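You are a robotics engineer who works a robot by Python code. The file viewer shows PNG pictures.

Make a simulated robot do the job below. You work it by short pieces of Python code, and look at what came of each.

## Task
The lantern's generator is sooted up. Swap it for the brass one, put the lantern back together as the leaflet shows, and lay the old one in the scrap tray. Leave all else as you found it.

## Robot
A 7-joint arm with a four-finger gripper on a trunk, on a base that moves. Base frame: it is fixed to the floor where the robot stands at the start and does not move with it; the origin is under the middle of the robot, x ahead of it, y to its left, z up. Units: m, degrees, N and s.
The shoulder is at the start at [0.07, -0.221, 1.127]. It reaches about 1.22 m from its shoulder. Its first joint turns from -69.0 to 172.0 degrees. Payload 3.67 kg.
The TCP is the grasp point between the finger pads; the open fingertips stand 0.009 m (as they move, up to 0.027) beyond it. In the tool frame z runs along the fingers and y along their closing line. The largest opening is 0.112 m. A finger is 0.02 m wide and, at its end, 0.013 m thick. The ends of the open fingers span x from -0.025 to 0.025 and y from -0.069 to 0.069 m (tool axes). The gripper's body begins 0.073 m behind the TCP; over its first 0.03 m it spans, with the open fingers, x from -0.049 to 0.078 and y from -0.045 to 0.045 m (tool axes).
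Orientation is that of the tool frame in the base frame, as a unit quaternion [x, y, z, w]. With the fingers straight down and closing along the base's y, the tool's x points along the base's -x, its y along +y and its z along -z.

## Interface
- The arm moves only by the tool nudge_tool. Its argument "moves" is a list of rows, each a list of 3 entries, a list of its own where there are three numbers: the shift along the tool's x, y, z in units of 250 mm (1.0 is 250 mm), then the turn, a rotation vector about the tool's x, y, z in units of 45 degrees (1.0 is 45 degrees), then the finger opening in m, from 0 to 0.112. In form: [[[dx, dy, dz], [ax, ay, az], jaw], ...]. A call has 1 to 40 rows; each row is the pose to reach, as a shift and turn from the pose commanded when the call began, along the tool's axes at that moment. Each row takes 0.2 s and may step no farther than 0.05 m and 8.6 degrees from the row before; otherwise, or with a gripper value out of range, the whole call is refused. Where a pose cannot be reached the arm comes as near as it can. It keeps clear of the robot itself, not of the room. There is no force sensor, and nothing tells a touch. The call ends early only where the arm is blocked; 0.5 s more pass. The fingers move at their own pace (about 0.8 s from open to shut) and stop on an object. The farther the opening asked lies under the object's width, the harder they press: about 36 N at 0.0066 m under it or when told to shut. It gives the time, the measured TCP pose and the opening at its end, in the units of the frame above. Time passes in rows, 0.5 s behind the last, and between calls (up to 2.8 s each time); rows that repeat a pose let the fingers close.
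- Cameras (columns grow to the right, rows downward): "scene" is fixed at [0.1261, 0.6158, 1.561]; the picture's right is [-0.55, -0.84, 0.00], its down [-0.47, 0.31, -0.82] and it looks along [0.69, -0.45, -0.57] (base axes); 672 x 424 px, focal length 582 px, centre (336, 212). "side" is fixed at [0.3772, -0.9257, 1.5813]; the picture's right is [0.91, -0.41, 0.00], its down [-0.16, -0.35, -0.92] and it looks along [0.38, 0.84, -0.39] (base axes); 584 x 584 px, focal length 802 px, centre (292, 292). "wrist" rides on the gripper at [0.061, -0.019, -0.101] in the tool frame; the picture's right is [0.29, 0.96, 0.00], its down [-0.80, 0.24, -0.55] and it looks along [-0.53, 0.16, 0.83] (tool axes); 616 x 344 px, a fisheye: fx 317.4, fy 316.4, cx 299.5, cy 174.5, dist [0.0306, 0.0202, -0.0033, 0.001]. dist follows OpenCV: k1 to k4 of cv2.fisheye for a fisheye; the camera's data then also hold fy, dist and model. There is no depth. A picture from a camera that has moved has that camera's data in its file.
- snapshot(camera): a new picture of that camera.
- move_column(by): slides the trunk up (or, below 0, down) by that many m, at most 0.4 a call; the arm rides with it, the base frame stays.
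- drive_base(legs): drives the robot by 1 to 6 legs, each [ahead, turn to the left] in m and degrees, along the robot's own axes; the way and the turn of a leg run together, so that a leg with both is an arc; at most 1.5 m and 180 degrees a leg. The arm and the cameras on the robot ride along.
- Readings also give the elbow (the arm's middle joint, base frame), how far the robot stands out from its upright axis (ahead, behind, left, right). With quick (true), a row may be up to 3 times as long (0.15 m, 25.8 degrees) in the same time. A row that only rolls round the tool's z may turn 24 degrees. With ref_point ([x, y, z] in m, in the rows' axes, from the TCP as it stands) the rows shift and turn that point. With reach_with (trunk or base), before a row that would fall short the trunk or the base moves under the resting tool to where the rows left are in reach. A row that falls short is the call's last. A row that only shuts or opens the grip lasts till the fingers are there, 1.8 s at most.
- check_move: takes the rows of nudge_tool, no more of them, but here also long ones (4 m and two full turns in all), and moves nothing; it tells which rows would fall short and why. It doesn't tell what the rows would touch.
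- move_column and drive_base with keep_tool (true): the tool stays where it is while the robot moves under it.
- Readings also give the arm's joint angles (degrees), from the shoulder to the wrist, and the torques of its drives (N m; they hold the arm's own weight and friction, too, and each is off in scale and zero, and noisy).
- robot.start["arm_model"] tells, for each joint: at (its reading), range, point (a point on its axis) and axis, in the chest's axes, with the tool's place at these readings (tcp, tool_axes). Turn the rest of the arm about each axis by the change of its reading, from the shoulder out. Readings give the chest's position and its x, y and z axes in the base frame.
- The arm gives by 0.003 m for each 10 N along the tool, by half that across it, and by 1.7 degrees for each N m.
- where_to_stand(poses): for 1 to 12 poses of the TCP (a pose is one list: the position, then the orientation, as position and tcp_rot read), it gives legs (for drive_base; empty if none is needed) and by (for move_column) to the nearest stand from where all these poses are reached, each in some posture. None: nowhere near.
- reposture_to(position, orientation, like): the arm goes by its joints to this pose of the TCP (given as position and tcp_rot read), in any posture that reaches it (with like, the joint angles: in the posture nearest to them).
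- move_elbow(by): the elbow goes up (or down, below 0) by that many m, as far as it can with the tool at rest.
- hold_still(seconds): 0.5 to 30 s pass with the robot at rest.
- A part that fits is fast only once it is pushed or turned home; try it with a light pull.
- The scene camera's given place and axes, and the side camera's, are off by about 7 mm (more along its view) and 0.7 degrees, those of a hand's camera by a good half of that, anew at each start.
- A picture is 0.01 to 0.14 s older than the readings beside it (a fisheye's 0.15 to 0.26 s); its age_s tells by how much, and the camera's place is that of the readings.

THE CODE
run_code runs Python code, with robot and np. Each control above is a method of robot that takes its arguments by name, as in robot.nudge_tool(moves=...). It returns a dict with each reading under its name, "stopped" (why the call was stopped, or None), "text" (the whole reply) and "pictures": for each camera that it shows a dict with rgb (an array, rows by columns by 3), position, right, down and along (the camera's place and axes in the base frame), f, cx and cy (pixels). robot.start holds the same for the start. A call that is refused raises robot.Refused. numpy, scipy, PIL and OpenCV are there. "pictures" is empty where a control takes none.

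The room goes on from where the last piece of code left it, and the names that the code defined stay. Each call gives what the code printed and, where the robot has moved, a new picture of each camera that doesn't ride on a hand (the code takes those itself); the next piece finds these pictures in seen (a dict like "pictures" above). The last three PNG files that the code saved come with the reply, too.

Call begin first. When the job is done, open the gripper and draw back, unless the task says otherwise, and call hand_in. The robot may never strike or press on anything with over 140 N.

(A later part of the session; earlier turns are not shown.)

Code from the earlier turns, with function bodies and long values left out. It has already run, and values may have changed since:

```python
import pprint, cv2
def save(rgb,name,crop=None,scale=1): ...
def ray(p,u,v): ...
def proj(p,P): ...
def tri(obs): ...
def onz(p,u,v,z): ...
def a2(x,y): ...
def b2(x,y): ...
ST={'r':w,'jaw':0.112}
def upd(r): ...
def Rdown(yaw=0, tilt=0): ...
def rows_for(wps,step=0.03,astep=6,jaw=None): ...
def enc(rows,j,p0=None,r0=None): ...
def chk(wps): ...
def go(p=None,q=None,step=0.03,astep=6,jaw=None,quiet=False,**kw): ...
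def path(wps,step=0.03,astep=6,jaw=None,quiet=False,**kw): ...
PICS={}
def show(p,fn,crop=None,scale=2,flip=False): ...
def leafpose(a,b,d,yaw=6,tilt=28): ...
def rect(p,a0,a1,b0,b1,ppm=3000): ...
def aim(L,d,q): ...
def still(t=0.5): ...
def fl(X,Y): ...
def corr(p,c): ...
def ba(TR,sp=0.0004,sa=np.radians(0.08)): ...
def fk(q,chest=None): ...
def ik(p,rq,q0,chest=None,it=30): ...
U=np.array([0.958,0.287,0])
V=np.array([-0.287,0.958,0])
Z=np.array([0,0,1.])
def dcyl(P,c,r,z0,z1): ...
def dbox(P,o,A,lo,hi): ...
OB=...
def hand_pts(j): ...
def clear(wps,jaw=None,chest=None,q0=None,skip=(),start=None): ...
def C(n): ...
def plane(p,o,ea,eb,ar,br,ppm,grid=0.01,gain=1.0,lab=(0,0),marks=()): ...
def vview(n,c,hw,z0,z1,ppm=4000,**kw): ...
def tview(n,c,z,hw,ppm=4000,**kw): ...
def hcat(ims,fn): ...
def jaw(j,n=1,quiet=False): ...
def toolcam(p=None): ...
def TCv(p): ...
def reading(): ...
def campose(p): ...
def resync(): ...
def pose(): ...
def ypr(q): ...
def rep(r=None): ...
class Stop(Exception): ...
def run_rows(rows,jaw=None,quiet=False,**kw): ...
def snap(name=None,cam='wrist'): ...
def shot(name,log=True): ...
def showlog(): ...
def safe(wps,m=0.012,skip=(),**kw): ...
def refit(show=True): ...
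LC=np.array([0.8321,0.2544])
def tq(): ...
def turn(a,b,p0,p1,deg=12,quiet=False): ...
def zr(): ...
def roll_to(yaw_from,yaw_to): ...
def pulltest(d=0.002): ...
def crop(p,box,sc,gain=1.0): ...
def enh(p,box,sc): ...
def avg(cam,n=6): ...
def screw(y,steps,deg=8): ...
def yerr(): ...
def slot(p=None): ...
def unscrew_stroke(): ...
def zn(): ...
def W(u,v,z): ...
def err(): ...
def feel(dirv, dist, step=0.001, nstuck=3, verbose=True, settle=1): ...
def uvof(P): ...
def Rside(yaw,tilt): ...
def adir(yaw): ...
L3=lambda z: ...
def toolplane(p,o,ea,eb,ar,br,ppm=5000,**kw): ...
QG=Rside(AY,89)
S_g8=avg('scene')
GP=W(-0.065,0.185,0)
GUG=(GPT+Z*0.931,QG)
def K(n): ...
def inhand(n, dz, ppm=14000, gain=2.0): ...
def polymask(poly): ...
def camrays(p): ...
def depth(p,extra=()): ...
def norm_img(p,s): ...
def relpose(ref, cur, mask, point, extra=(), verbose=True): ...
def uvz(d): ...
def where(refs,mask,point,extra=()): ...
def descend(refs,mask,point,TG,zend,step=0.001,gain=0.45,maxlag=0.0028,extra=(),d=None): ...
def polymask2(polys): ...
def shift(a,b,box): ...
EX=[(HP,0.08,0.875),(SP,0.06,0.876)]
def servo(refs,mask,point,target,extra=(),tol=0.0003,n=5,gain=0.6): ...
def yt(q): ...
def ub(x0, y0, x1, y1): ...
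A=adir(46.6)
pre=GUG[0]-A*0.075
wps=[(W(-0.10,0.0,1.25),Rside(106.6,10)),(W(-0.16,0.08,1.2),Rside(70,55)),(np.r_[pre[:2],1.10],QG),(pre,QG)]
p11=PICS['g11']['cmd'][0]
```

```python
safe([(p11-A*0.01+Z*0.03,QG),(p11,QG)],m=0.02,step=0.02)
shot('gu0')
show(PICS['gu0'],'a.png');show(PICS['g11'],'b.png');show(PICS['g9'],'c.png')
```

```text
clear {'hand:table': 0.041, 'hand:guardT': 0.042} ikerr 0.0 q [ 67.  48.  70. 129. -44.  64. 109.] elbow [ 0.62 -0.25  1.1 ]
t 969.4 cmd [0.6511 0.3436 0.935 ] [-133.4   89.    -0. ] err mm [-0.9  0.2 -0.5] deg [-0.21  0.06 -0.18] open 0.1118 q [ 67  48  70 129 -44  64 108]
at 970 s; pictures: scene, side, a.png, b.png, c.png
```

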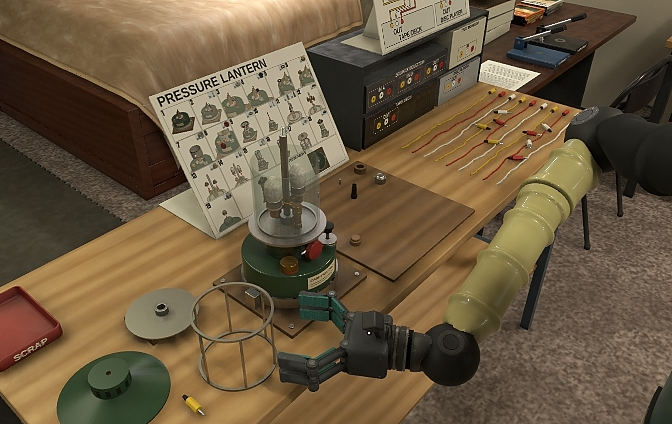

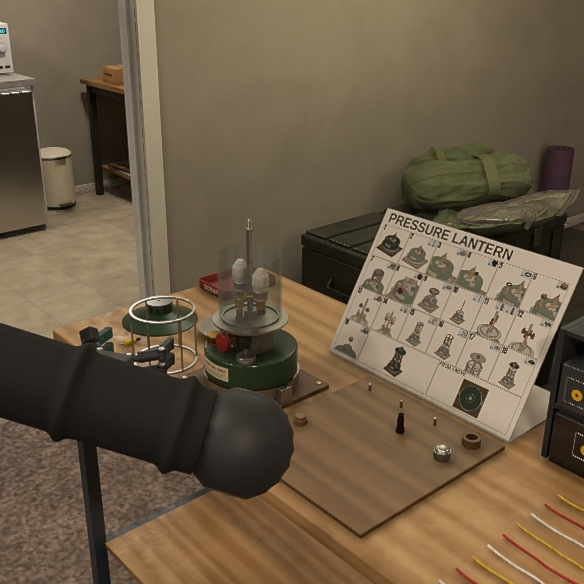

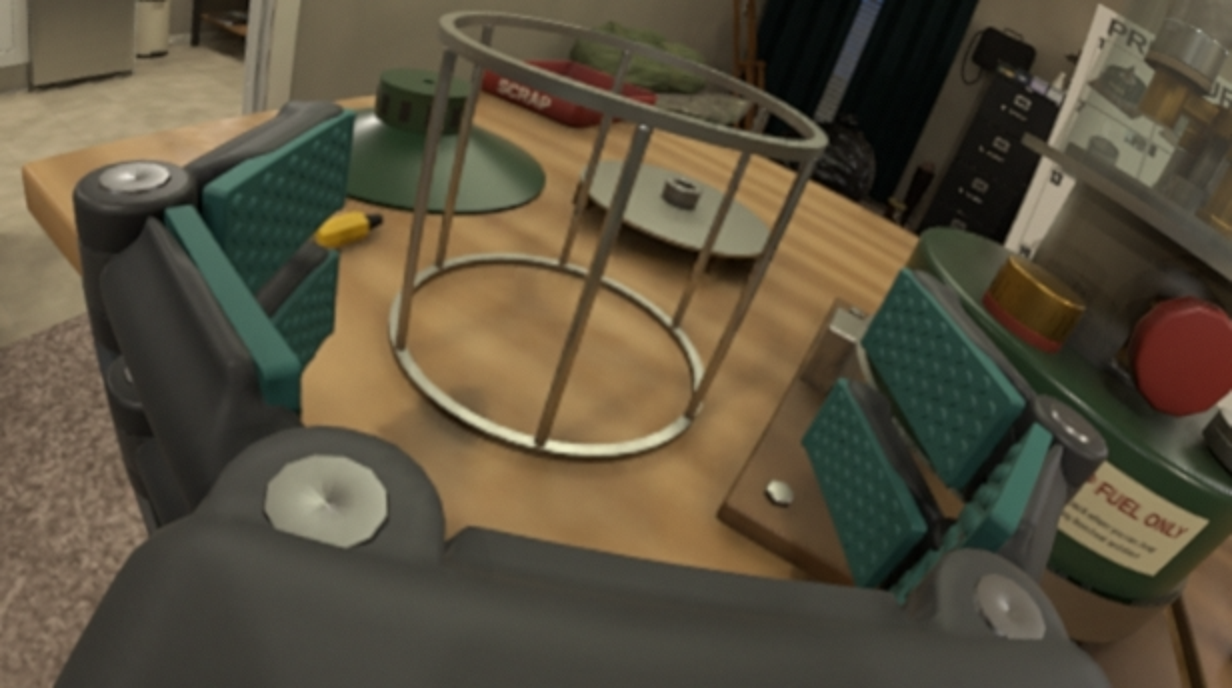

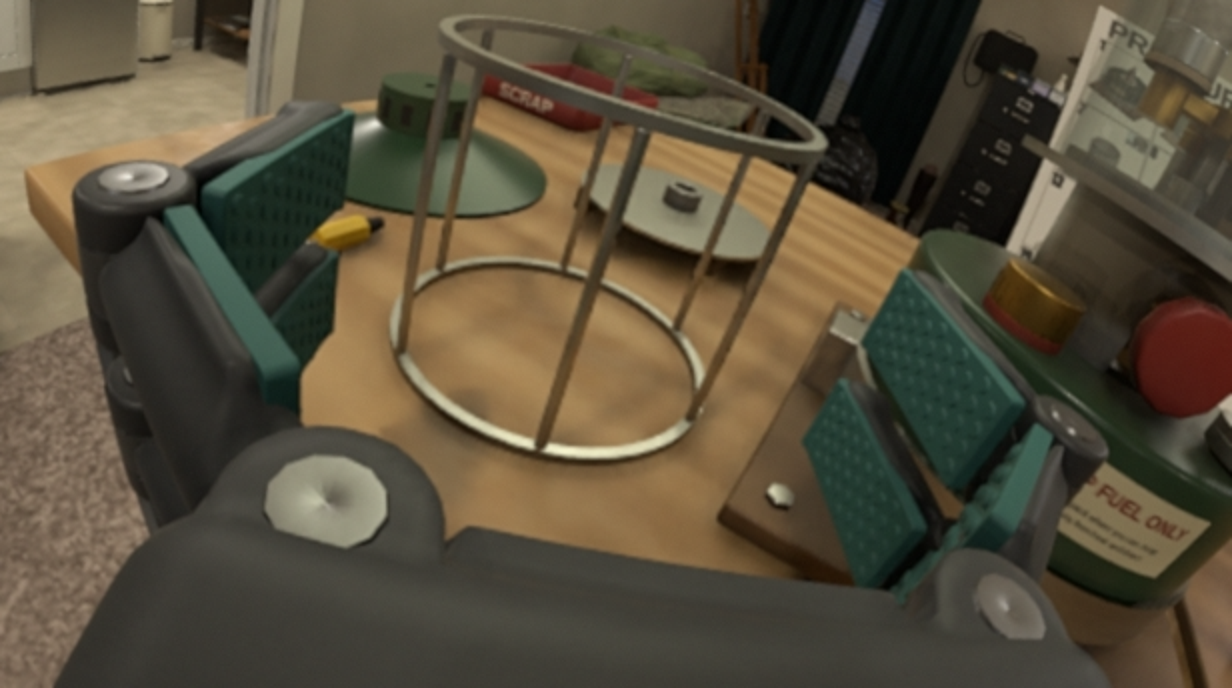

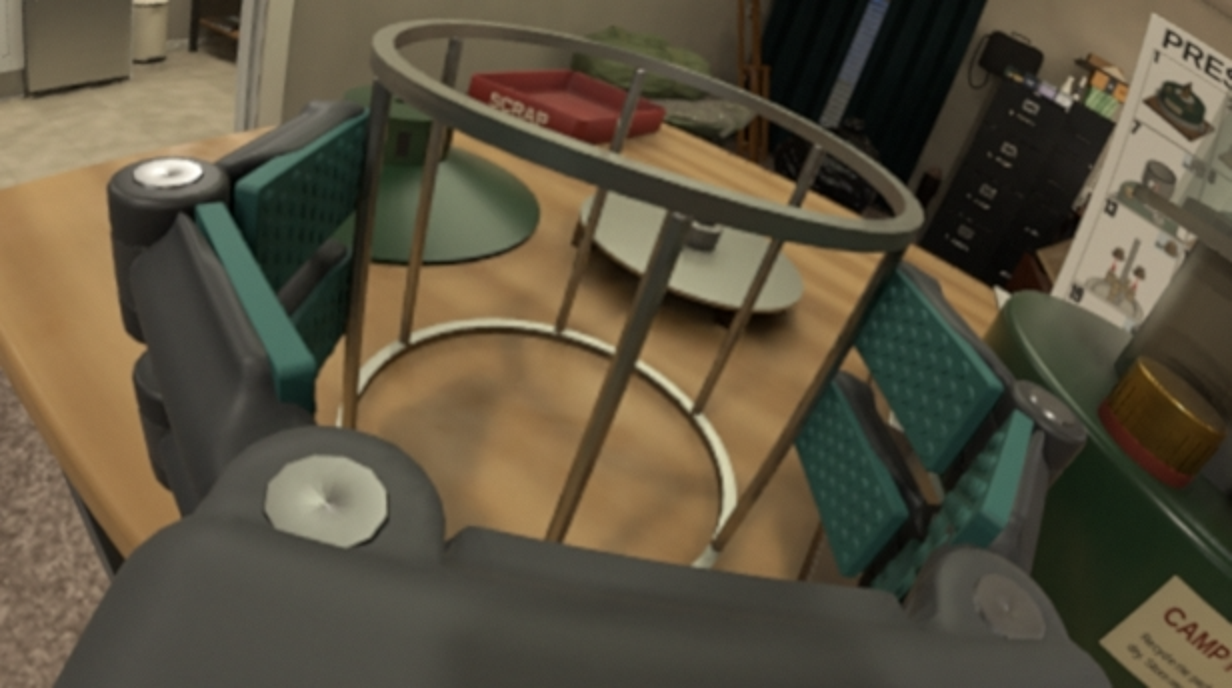

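```python
MU=polymask2([[(40,688),(130,520),(60,260),(60,160),(280,90),(375,95),(375,330),(330,420),(420,440),(470,515),(800,560),(785,430),(850,330),(890,250),(1000,340),(1115,420),(1070,580),(1130,688)]])
GUP=GP+Z*0.92 if len(GP)==3 else np.r_[GP,0.92]
GUP=np.r_[GP[:2],0.92]
x=relpose('g11','gu0',MU,GUP,EX)
p10=PICS['g10']['cmd'][0]
go(p10-x[:3],step=0.01)
shot('gu1')
x1=relpose('g10','gu1',MU,GUP,EX)
go(pose()[0]-x1[:3]*0.8+A*0.02,step=0.005)
shot('gu2')
x2=relpose('g9','gu2',MU,GUP,EX)
print(x2[:3]@A, x2[:3]@np.cross(Z,A))
show(PICS['gu2'],'a.png')
```

```text
rel uvz mm [ 0.04 -0.38 -1.06] rot uvz deg [-0.3   0.14 -0.24] res 0.0148
t 971.2 cmd [0.6785 0.373  0.9321] [-133.4   89.    -0. ] err mm [-0.2  0.4 -2.3] deg [-0.29  0.02 -0.32] open 0.1118 q [ 68  45  71 125 -42  63 109] 
rel uvz mm [-0.32  0.5  -0.4 ] rot uvz deg [-0.31  0.11 -0.3 ] res 0.0195
t 973.0 cmd [0.6926 0.3872 0.9324] [-133.4   89.    -0. ] err mm [-2.2 -0.7 -1.5] deg [-0.24  0.13 -0.21] open 0.1118 q [ 69  44  71 123 -41  62 110] 
rel uvz mm [-0.47 -0.01  0.09] rot uvz deg [-0.32  0.13 -0.35] res 0.0221
-0.00041279605218330325 0.00022533801098715008
at 974 s; pictures: scene, side, a.png
```

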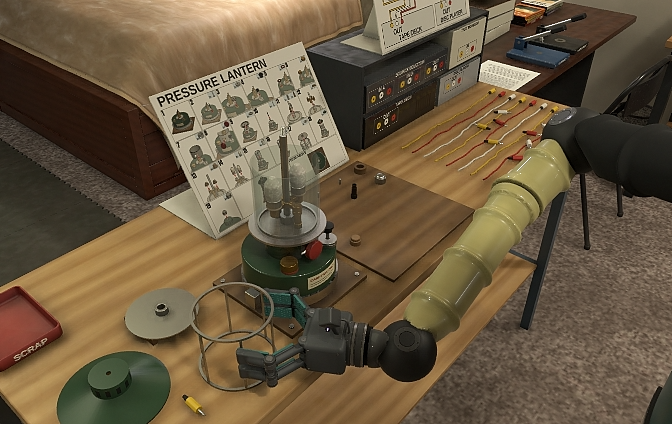

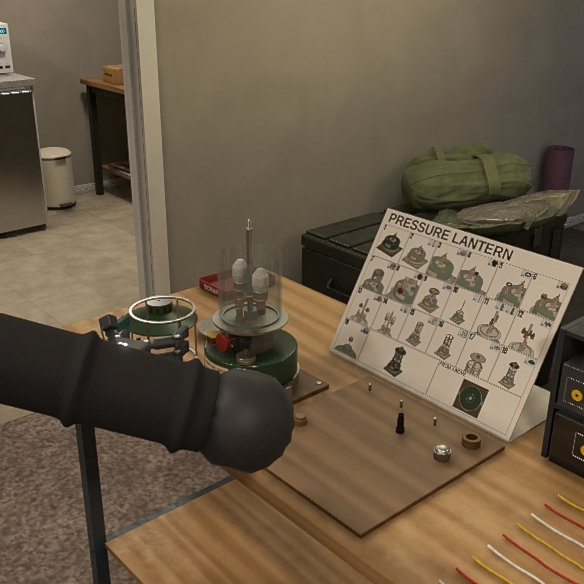

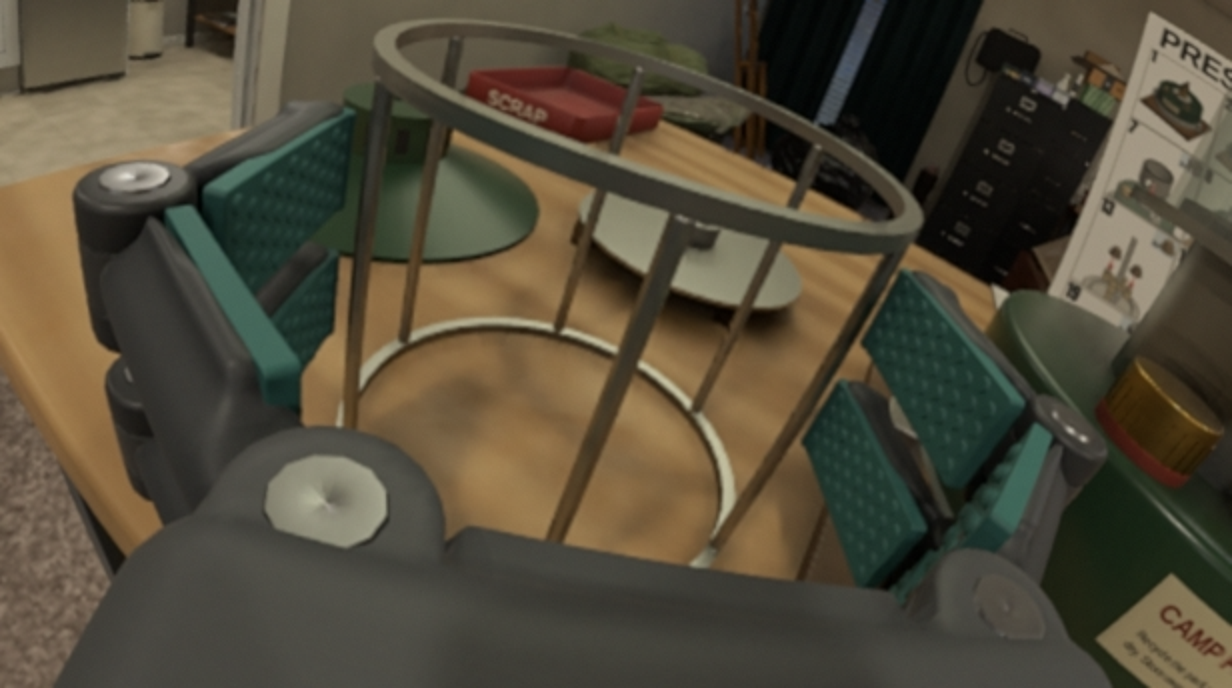

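```python
go(pose()[0]+A*0.0003,quiet=True)
jaw(0.107,2);jaw(0.100,4)
shot('gu3')
offG=pose()[0]-GUG[0];print(offG)
go(pose()[0]+Z*0.02,step=0.005)
shot('gu4')
for b in [(180,5,300,60),(300,70,460,130),(275,110,350,265),(165,50,200,210),(360,130,450,270)]:
    print(b,shift('g7','gu4',b) if b[1]>=6 else None,shift('g8','gu4',(b[0],max(b[1],7),b[2],b[3])))
show(PICS['gu4'],'a.png');show(PICS['g8'],'b.png')
```

```text
t 974.8 cmd [0.6928 0.3874 0.9324] [-133.4   89.    -0. ] err mm [-2.1 -0.5 -1.1] deg [-0.21  0.06 -0.03] open 0.1071 q [ 69  44  71 123 -41  62 110] 
t 976.0 cmd [0.6928 0.3874 0.9324] [-133.4   89.    -0. ] err mm [-2.3 -0.7 -1. ] deg [-0.24  0.13 -0.21] open 0.1065 q [ 69  44  71 123 -41  62 110] 
[0.0004 0.0003 0.0014]
t 977.8 cmd [0.6928 0.3874 0.9524] [-133.4   89.    -0. ] err mm [-0.8  0.7 -0.1] deg [-0.17  0.16 -0.29] open 0.1065 q [ 70  44  72 124 -39  62 108] 
(180, 5, 300, 60) None (-0.29, 1.77, 0.69)
(300, 70, 460, 130) (-2.47, 2.08, 0.3) (-0.08, 1.91, 0.43)
(275, 110, 350, 265) (-0.47, 0.94, 0.34) (-0.42, -0.03, 0.23)
(165, 50, 200, 210) (-0.41, -0.2, 0.67) (-0.31, -0.36, 0.63)
(360, 130, 450, 270) (-0.16, -0.66, 0.58) (-0.25, -0.65, 0.52)
at 978 s; pictures: scene, side, a.png, b.png
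```

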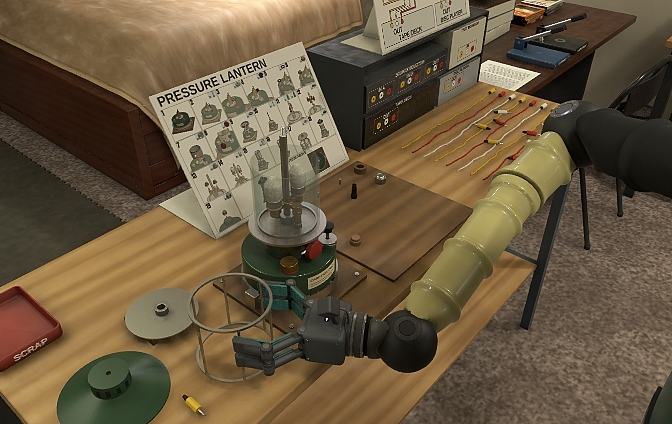

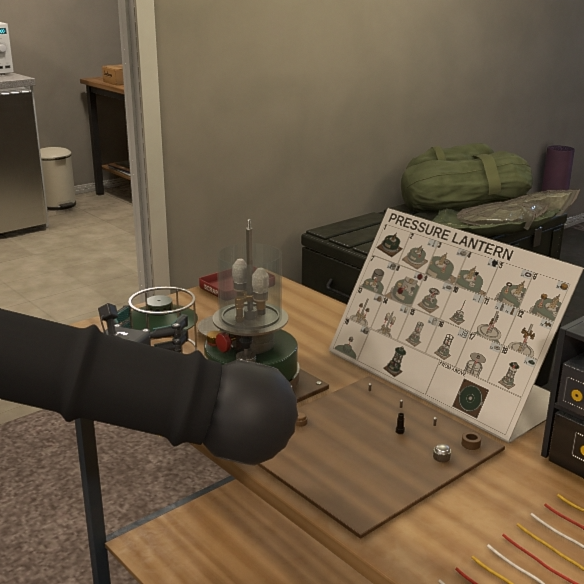

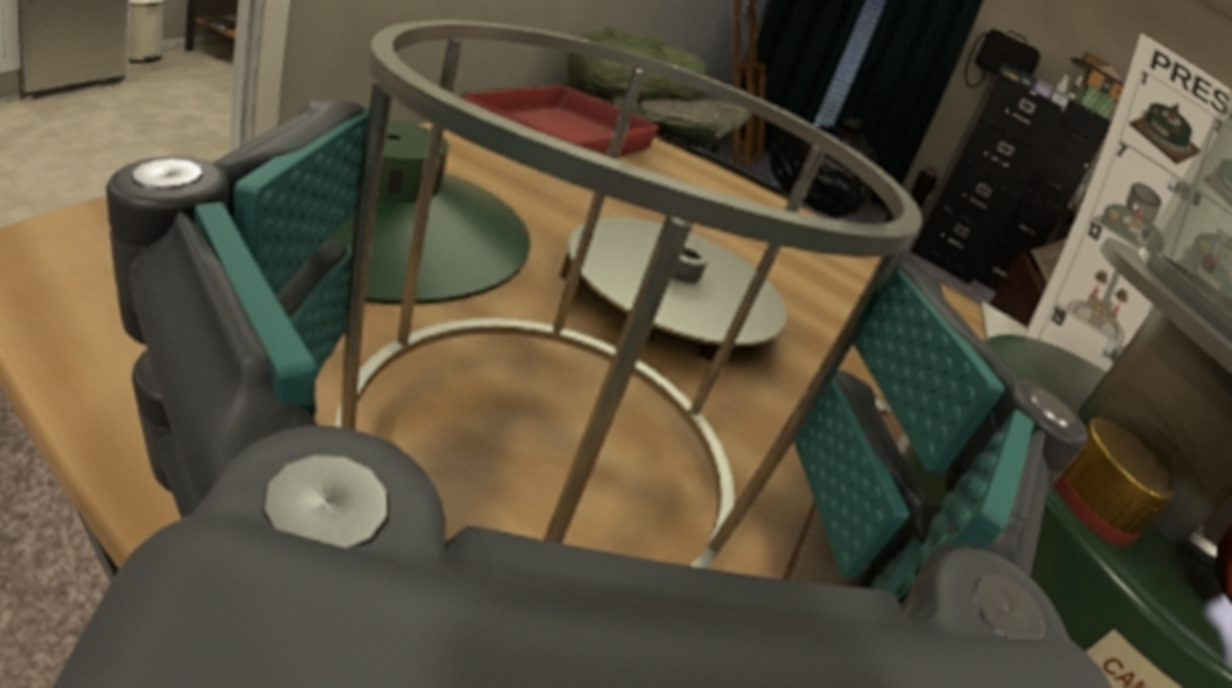

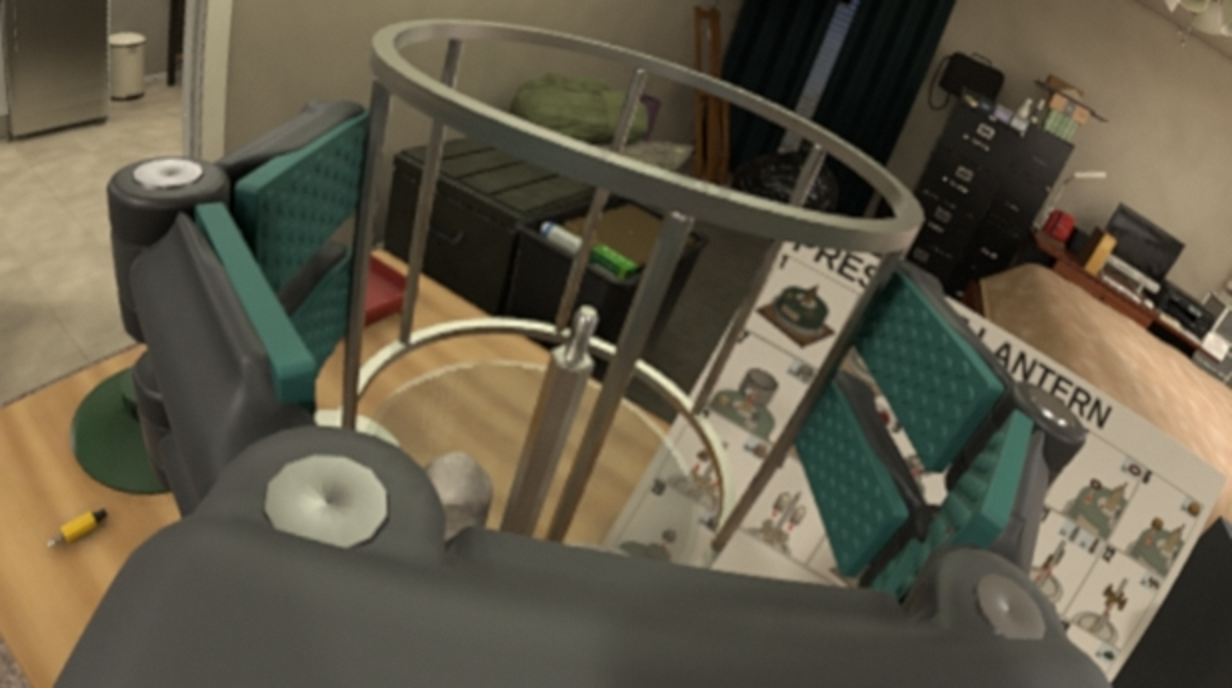

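```python
OB.pop('guardT',None)
p8=PICS['g8']['cmd'][0]
wps=[(np.r_[pose()[0][:2],1.28],QG),(np.r_[p8[:2],1.28]+np.r_[offG[:2],0],QG)]
safe(wps,m=0.012,step=0.025)
go(p8+offG+Z*0.02,step=0.012)
go(p8+offG,step=0.008)
shot('gu5')
m=np.full((688,1232),255,np.uint8)
for pl in [[(380,55),(400,30),(470,22),(560,40),(680,75),(800,125),(880,175),(915,215),(890,240),(780,230),(650,190),(520,145),(420,100),(380,55)],
           [(345,420),(365,380),(410,342),(490,322),(560,330),(640,365),(700,420),(728,490),(710,560)],
           [(380,90),(348,425)],[(455,40),(403,340)],[(640,70),(560,330)],[(820,148),(697,410)],[(890,258),(716,548)],[(680,220),(553,540)]]:
    cv2.polylines(m,[np.array(pl)],False,0,44)
MGU=(cv2.resize(m,(616,344),interpolation=cv2.INTER_NEAREST)>0)&polymask2([[(40,688),(130,520),(90,260),(90,160),(280,90),(385,95),(375,330),(330,420),(420,440),(470,515),(800,560),(775,430),(840,330),(890,250),(1000,340),(1100,410),(1070,580),(1130,688)]])
GR=L3(1.12)
x=relpose('g8','gu5',MGU,GR,EX)
print('along A',x[:3]@A*1e3,'left',x[:3]@np.cross(Z,A)*1e3)
print('rod tip',shift('g8','gu5',(279,150,303,190)),'rim',shift('g8','gu5',(215,175,262,192)))
hcat([crop(PICS['gu5'],(150,120,390,290),3.7),crop(PICS['g8'],(150,120,390,290),3.7)],'a.png')
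```

```text
clear {'hand:fount': 0.042} ikerr 0.0 q [101.  70.  81. 131.   4.  34.  91.] elbow [ 0.54 -0.4   1.29]
t 983.3 cmd [0.8081 0.2289 1.28  ] [-133.4   89.    -0. ] err mm [-2.7 -0.7 -0.2] deg [-0.28  0.2  -0.39] open 0.1065 q [100  70  82 131   4  34  90] 
t 985.0 cmd [0.8081 0.2289 1.2164] [-133.4   89.    -0. ] err mm [-1.9 -0.5 -1.4] deg [-0.14  0.09 -0.47] open 0.1065 q [ 92  70  82 131  -8  35  97] 
t 986.0 cmd [0.8081 0.2289 1.1964] [-133.4   89.    -0. ] err mm [-1.8  0.1 -0.8] deg [-0.14  0.09 -0.32] open 0.1065 q [ 90  70  82 131 -11  35  98] 
rel uvz mm [-0.84 -0.16 -0.03] rot uvz deg [-0.26  0.13 -0.37] res 0.0086
along A -0.8122183749126717 left 0.27977397521747677
rod tip (0.36, -0.15, 0.93) rim (0.18, -0.81, 0.95)
at 987 s; pictures: scene, side, a.png
```

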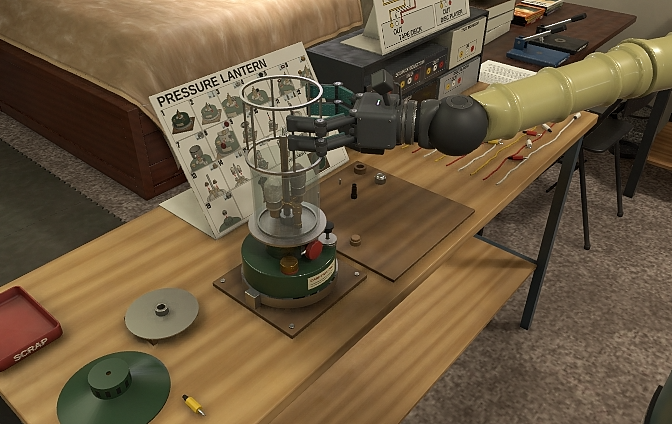

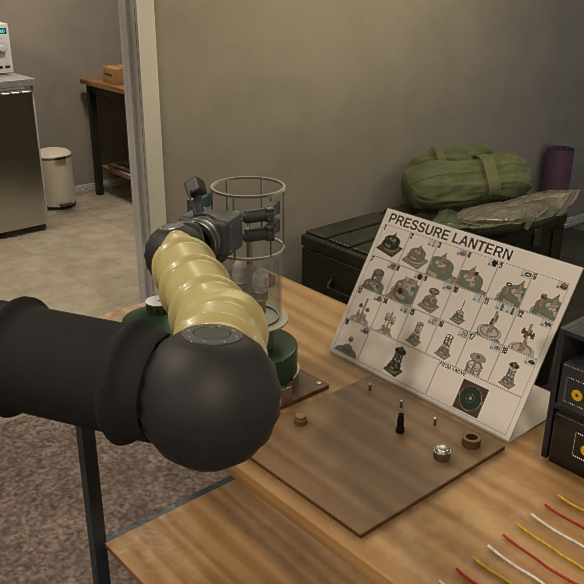

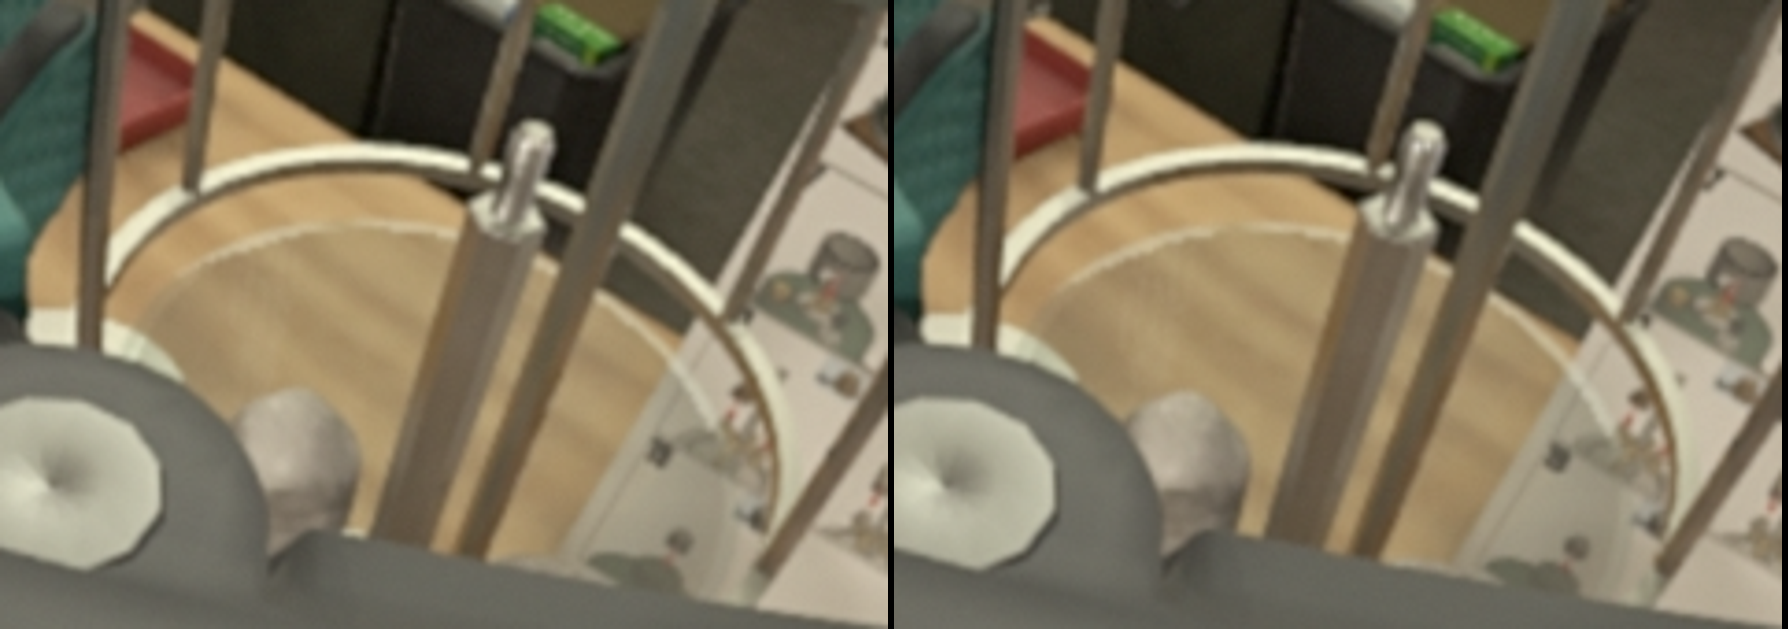

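```python
R8={'g8':np.array([0,0,0.127])}
d=servo(R8,MGU,GR,[0,0,0.123],EX,n=3)
d=descend(R8,MGU,GR,np.zeros(3),0.1195,step=0.0012,gain=0.4,maxlag=0.002,extra=EX)
shot('gu6');rep()
S1=avg('scene')
hcat([crop(PICS['gu6'],(150,120,390,290),4)],'a.png')
print(type(S1),type(S_g8))
```

```text
cmd [ -30.29  -17.58 1196.38] true rel [ -0.83  -0.21 127.03] via g8
  cmd [ -29.79  -17.45 1193.96] true rel [ -0.33  -0.09 123.82] via g8
  cmd [ -29.59  -17.39 1193.46] true rel [  0.05   0.62 123.35] via g8
  cmd [ -29.62  -17.77 1193.25] true rel [  0.36  -0.04 122.8 ] via g8
  cmd [ -29.77  -17.75 1192.05] true rel [ -0.32   0.06 121.47] via g8
  cmd [ -29.64  -17.77 1190.85] true rel [ -0.24  -0.66 120.67] via g8
  cmd [ -29.55  -17.51 1189.65] true rel [ -0.67  -0.56 119.04] via g8
t 993.7 cmd [0.8088 0.2291 1.1897] [-133.4   89.    -0. ] err mm [-2.2 -0.2 -0.5] deg [-0.28  0.2  -0.18] open 0.1065 q [ 89  70  82 131 -13  35  99] 
<class 'dict'> <class 'dict'>
at 994 s; pictures: scene, side, a.png
```

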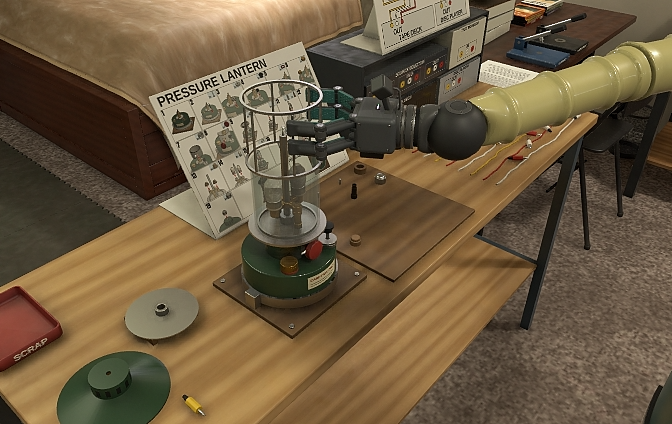

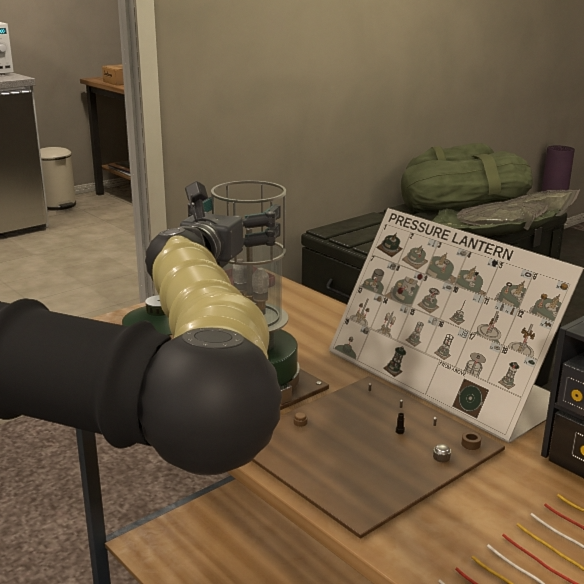

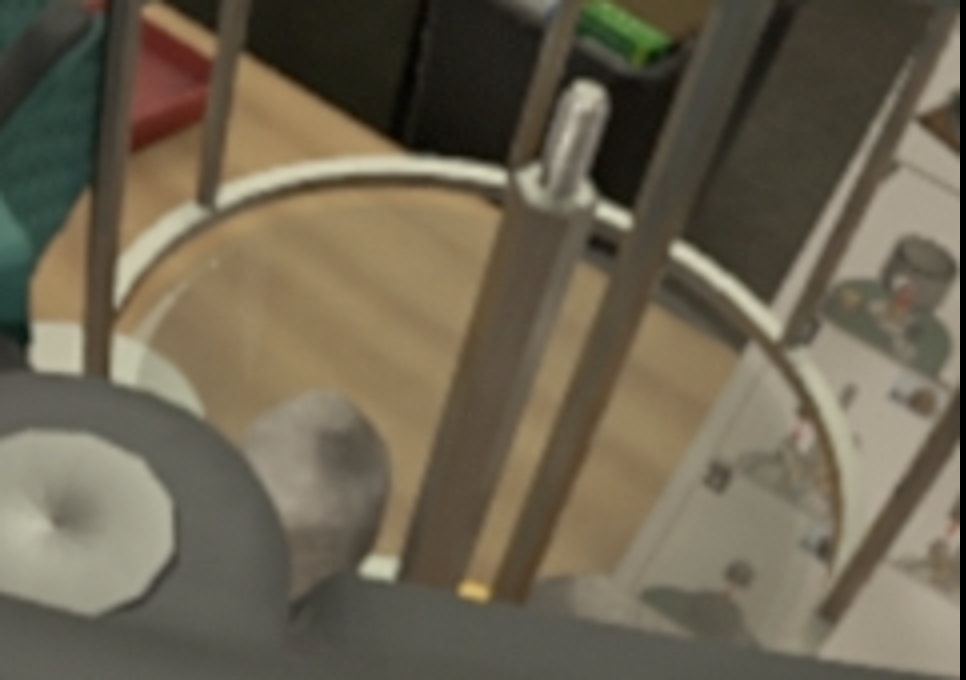

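```python
def gslip(ref,cur):
    return [shift(ref,cur,b) for b in [(200,8,290,28),(400,100,462,128),(215,156,270,170),(345,205,372,250)]]
for k in range(10):
    e=-d.copy();e[2]=0
    go(pose()[0]+0.4*e-Z*0.0012,quiet=True)
    shot('tmp',False)
    d=R8['g8']+relpose('g8','tmp',MGU,GR,EX,verbose=False)[:3]
    s=gslip('gu6','tmp')
    print(uvz(pose()[0]-L3(0)),uvz(d),s)
    if d[2]-(pose()[0][2]-1.0705)>0.002 or any(t is None or abs(t[1])>1.5 for t in s[:3]): print('stop');break
shot('gu7')
hcat([crop(PICS['gu7'],(150,120,390,290),4)],'a.png')
```

```text
[ -29.28  -17.29 1188.45] [ -0.23   0.19 117.39] [(-0.02, 0.02, 1.0), (0.21, -0.21, 0.98), (0.31, -0.04, 1.0), (0.11, -0.11, 0.98)]
[ -29.19  -17.36 1187.25] [  0.34   0.14 116.32] [(0.01, 0.01, 1.0), (0.29, -0.38, 0.95), (0.46, -0.04, 1.0), (0.09, -0.17, 0.97)]
[ -29.32  -17.42 1186.05] [  0.19  -0.05 115.4 ] [(-0.01, 0.01, 1.0), (0.25, -0.52, 0.91), (0.71, -0.02, 0.99), (0.11, -0.33, 0.95)]
[ -29.4   -17.4  1184.85] [ -0.28   0.27 113.79] [(-0.02, 0.04, 1.0), (0.42, -0.86, 0.84), (1.16, -0.16, 0.97), (-0.03, -0.57, 0.9)]
[ -29.29  -17.5  1183.65] [ -0.62   0.28 112.2 ] [(-0.02, 0.03, 1.0), (0.49, -1.08, 0.74), (1.29, -0.2, 0.9), (0.19, -0.98, 0.82)]
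[ -29.04  -17.61 1182.45] [  0.07  -0.01 111.22] [(0.01, -0.01, 1.0), (0.5, -1.14, 0.69), (1.21, -0.0, 0.89), (0.18, -1.01, 0.82)]
[ -29.07  -17.61 1181.25] [ -0.31   0.05 109.34] [(0.05, 0.0, 1.0), (0.43, -0.94, 0.57), (2.01, 0.26, 0.92), (0.04, -0.06, 0.65)]
[ -28.95  -17.63 1180.05] [  0.25  -1.03 108.69] [(0.05, 0.0, 1.0), (0.29, -0.64, 0.55), (1.92, 0.11, 0.94), (0.0, -0.58, 0.66)]
[ -29.04  -17.22 1178.85] [  0.22   0.07 107.36] [(0.03, 0.0, 1.0), (0.06, -0.01, 0.53), (2.27, -0.01, 0.93), (-0.05, 0.51, 0.67)]
[ -29.13  -17.24 1177.65] [  0.27   1.26 106.09] [(0.03, -0.0, 1.0), (0.03, 0.28, 0.53), (3.13, -0.12, 0.93), (-0.06, 0.14, 0.74)]
at 1005 s; pictures: scene, side, a.png
```

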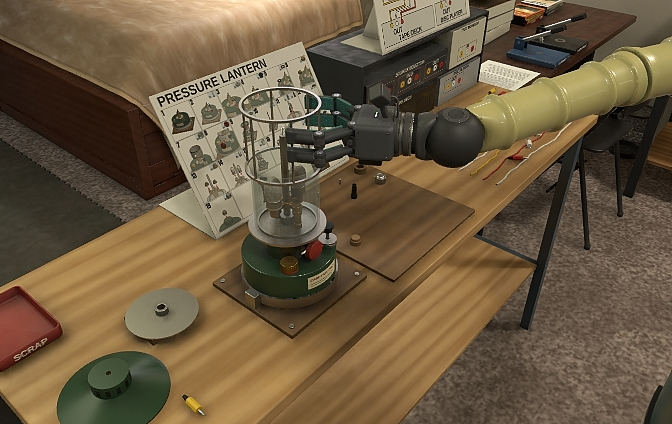

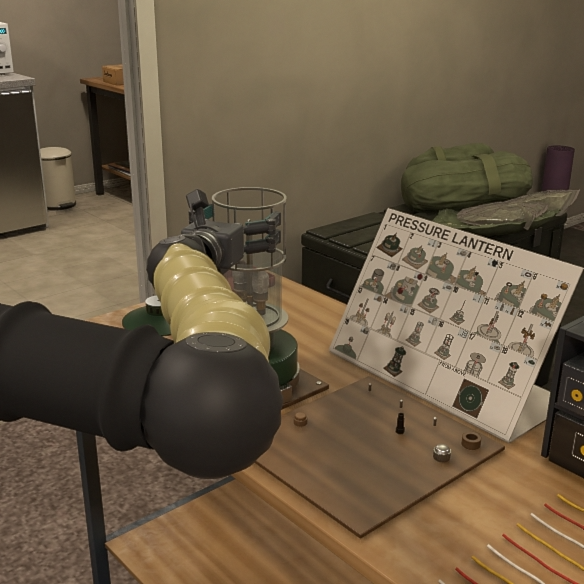

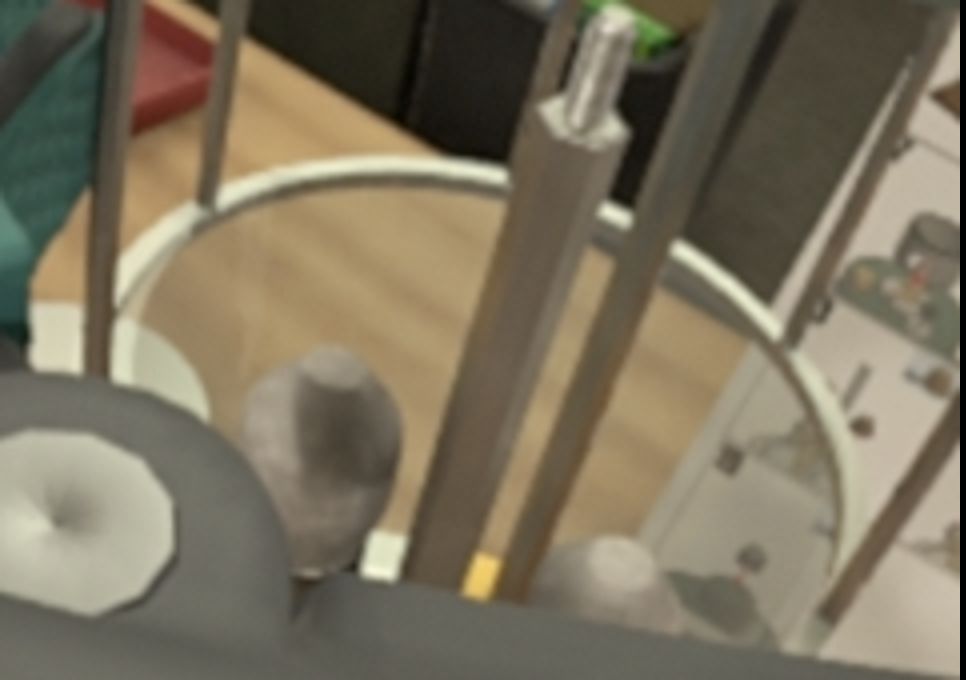

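```python
go(pose()[0]-Z*0.0225-V*0.0002,step=0.004);shot('tmp',False);print(gslip('gu6','tmp')[0])
go(np.r_[pose()[0][:2],1.1325],step=0.004);shot('gu8');print(gslip('gu6','gu8')[0])
GR2=L3(1.06)
x=relpose('g7','gu8',MGU,GR2,EX)
e=-x[:3];e[2]=0
go(pose()[0]+0.5*e-Z*0.027,step=0.004);shot('tmp',False);print(gslip('gu6','tmp')[0])
go(np.r_[pose()[0][:2],1.0795],step=0.004);shot('gu9');print(gslip('gu6','gu9')[0])
GR3=L3(1.03)
x56=relpose('g5','g6',MGU,GR3,EX)
R5={'g5':np.zeros(3),'g6':x56[:3]}
d=where(R5,MGU,GR3,EX)
hcat([crop(PICS['gu9'],(130,0,500,300),2.4),crop(PICS['g6'],(130,0,500,300),2.4)],'a.png')
```

```text
t 1006.3 cmd [0.8092 0.2293 1.1552] [-133.4   89.    -0. ] err mm [-2.4 -1.1 -0.7] deg [-0.06  0.12 -0.39] open 0.1065 q [ 85  69  82 130 -19  36 103] 
(-0.09, 0.01, 0.99)
t 1008.3 cmd [0.8092 0.2293 1.1325] [-133.4   89.    -0. ] err mm [-2.5 -0.6 -1.1] deg [-0.17  0.16 -0.14] open 0.1065 q [ 82  69  82 129 -23  36 105] 
(-0.03, -0.06, 0.95)
rel uvz mm [-0.19  0.02  0.95] rot uvz deg [-0.26  0.15 -0.36] res 0.0102
t 1010.5 cmd [0.8093 0.2293 1.1055] [-133.4   89.    -0. ] err mm [-1.7 -0.9 -1.6] deg [-0.14  0.09 -0.32] open 0.1065 q [ 80  68  82 128 -28  36 108] 
(0.03, -0.18, 0.86)
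t 1012.7 cmd [0.8093 0.2293 1.0795] [-133.4   89.    -0. ] err mm [-1.2  0.2 -0.8] deg [-0.14  0.09 -0.32] open 0.1065 q [ 77  67  82 127 -32  37 110] 
(-0.35, -0.28, 0.72)
rel uvz mm [-0.29 -0.21  8.69] rot uvz deg [-0.04  0.23  0.01] res 0.0095
  cmd [ -29.03  -17.45 1079.5 ] true rel [-0.14  0.32 12.1 ] via g6
at 1014 s; pictures: scene, side, a.png
```

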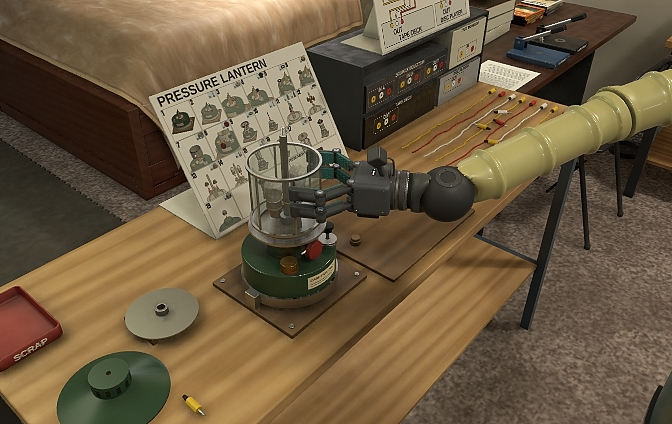

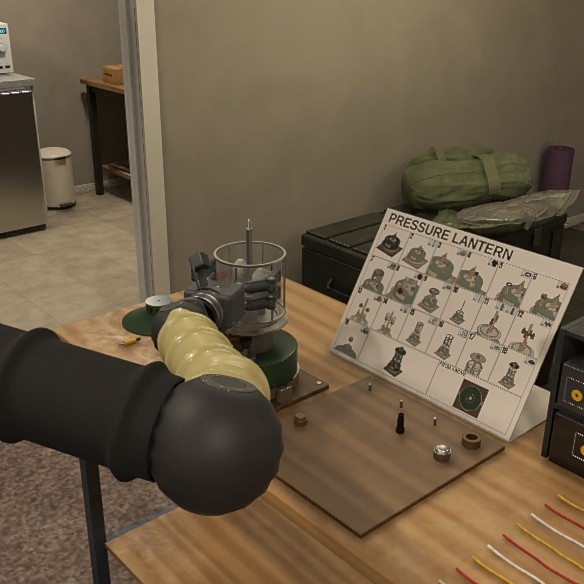

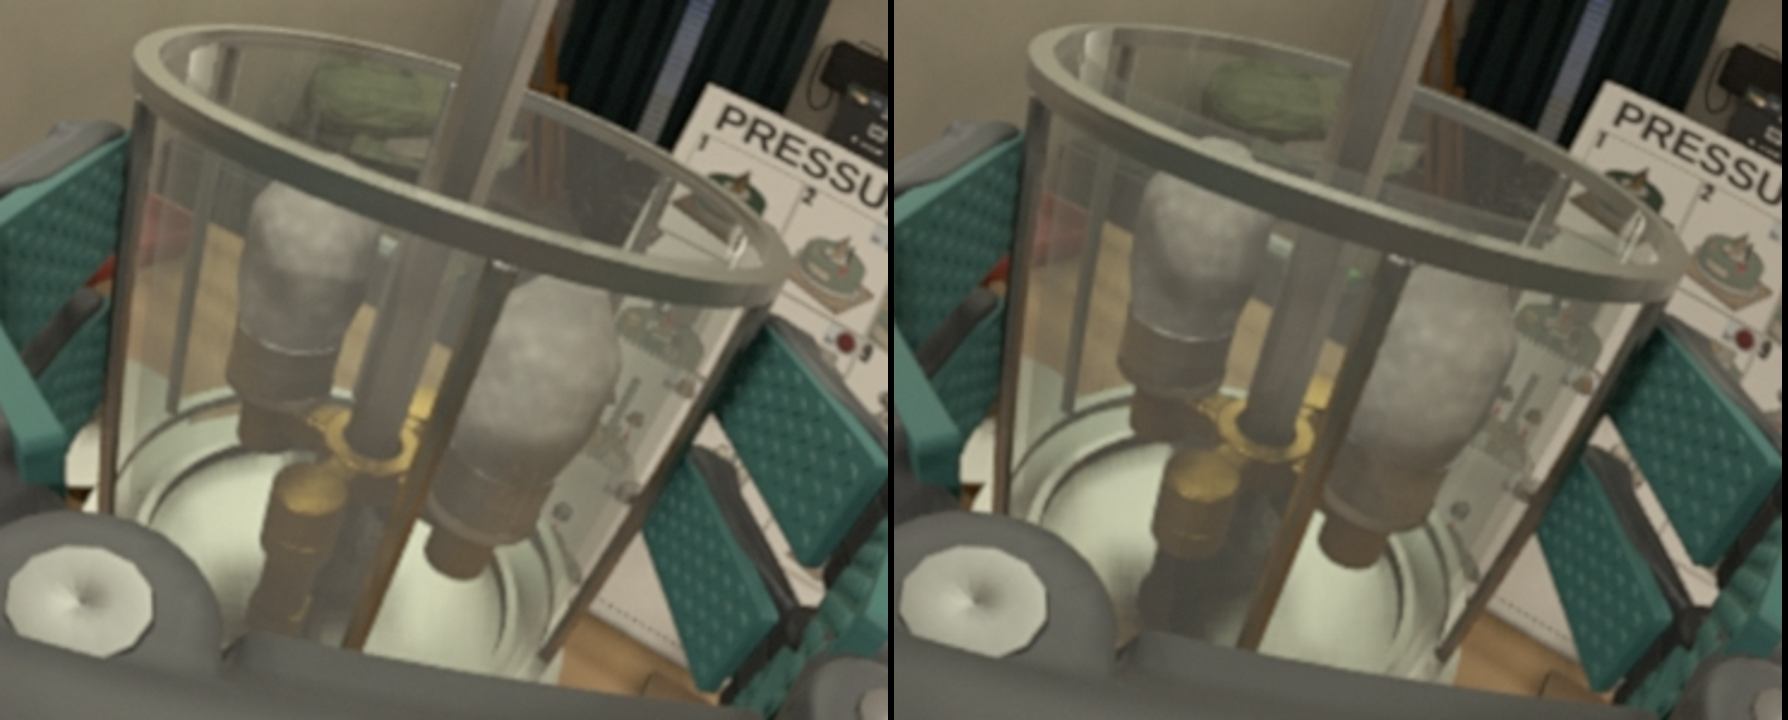

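```python
go(pose()[0]-Z*0.007,step=0.003,quiet=True)
d=descend(R5,MGU,GR3,np.zeros(3),-0.002,step=0.001,gain=0.35,maxlag=0.0018,extra=EX)
shot('gv0');rep()
hcat([crop(PICS['gv0'],(130,0,500,300),2.4),crop(PICS['g5'],(130,0,500,300),2.4)],'a.png')
```

```text
cmd [ -29.03  -17.45 1072.5 ] true rel [-0.61 -0.46  3.83] via g6
  cmd [ -28.82  -17.29 1071.5 ] true rel [-0.2   0.3   2.18] via g5
  cmd [ -28.75  -17.4  1070.5 ] true rel [-0.26 -0.24  2.08] via g5
  cmd [ -28.66  -17.32 1069.5 ] true rel [-0.46 -0.38  1.15] via g5
  cmd [ -28.5   -17.18 1068.5 ] true rel [0.04 0.08 0.55] via g5
  cmd [ -28.51  -17.21 1067.5 ] true rel [ 0.02 -0.1   0.53] via g5
  cmd [ -28.52  -17.17 1066.5 ] true rel [-0.02 -0.09  0.53] via g5
BLOCKED lag 2.7
t 1021.5 cmd [0.8097 0.2298 1.0665] [-133.4   89.    -0. ] err mm [-1.2 -0.8  2.8] deg [-0.17  0.16 -0.29] open 0.1065 q [ 76  67  82 126 -34  37 111]
at 1022 s; pictures: scene, side, a.png
```

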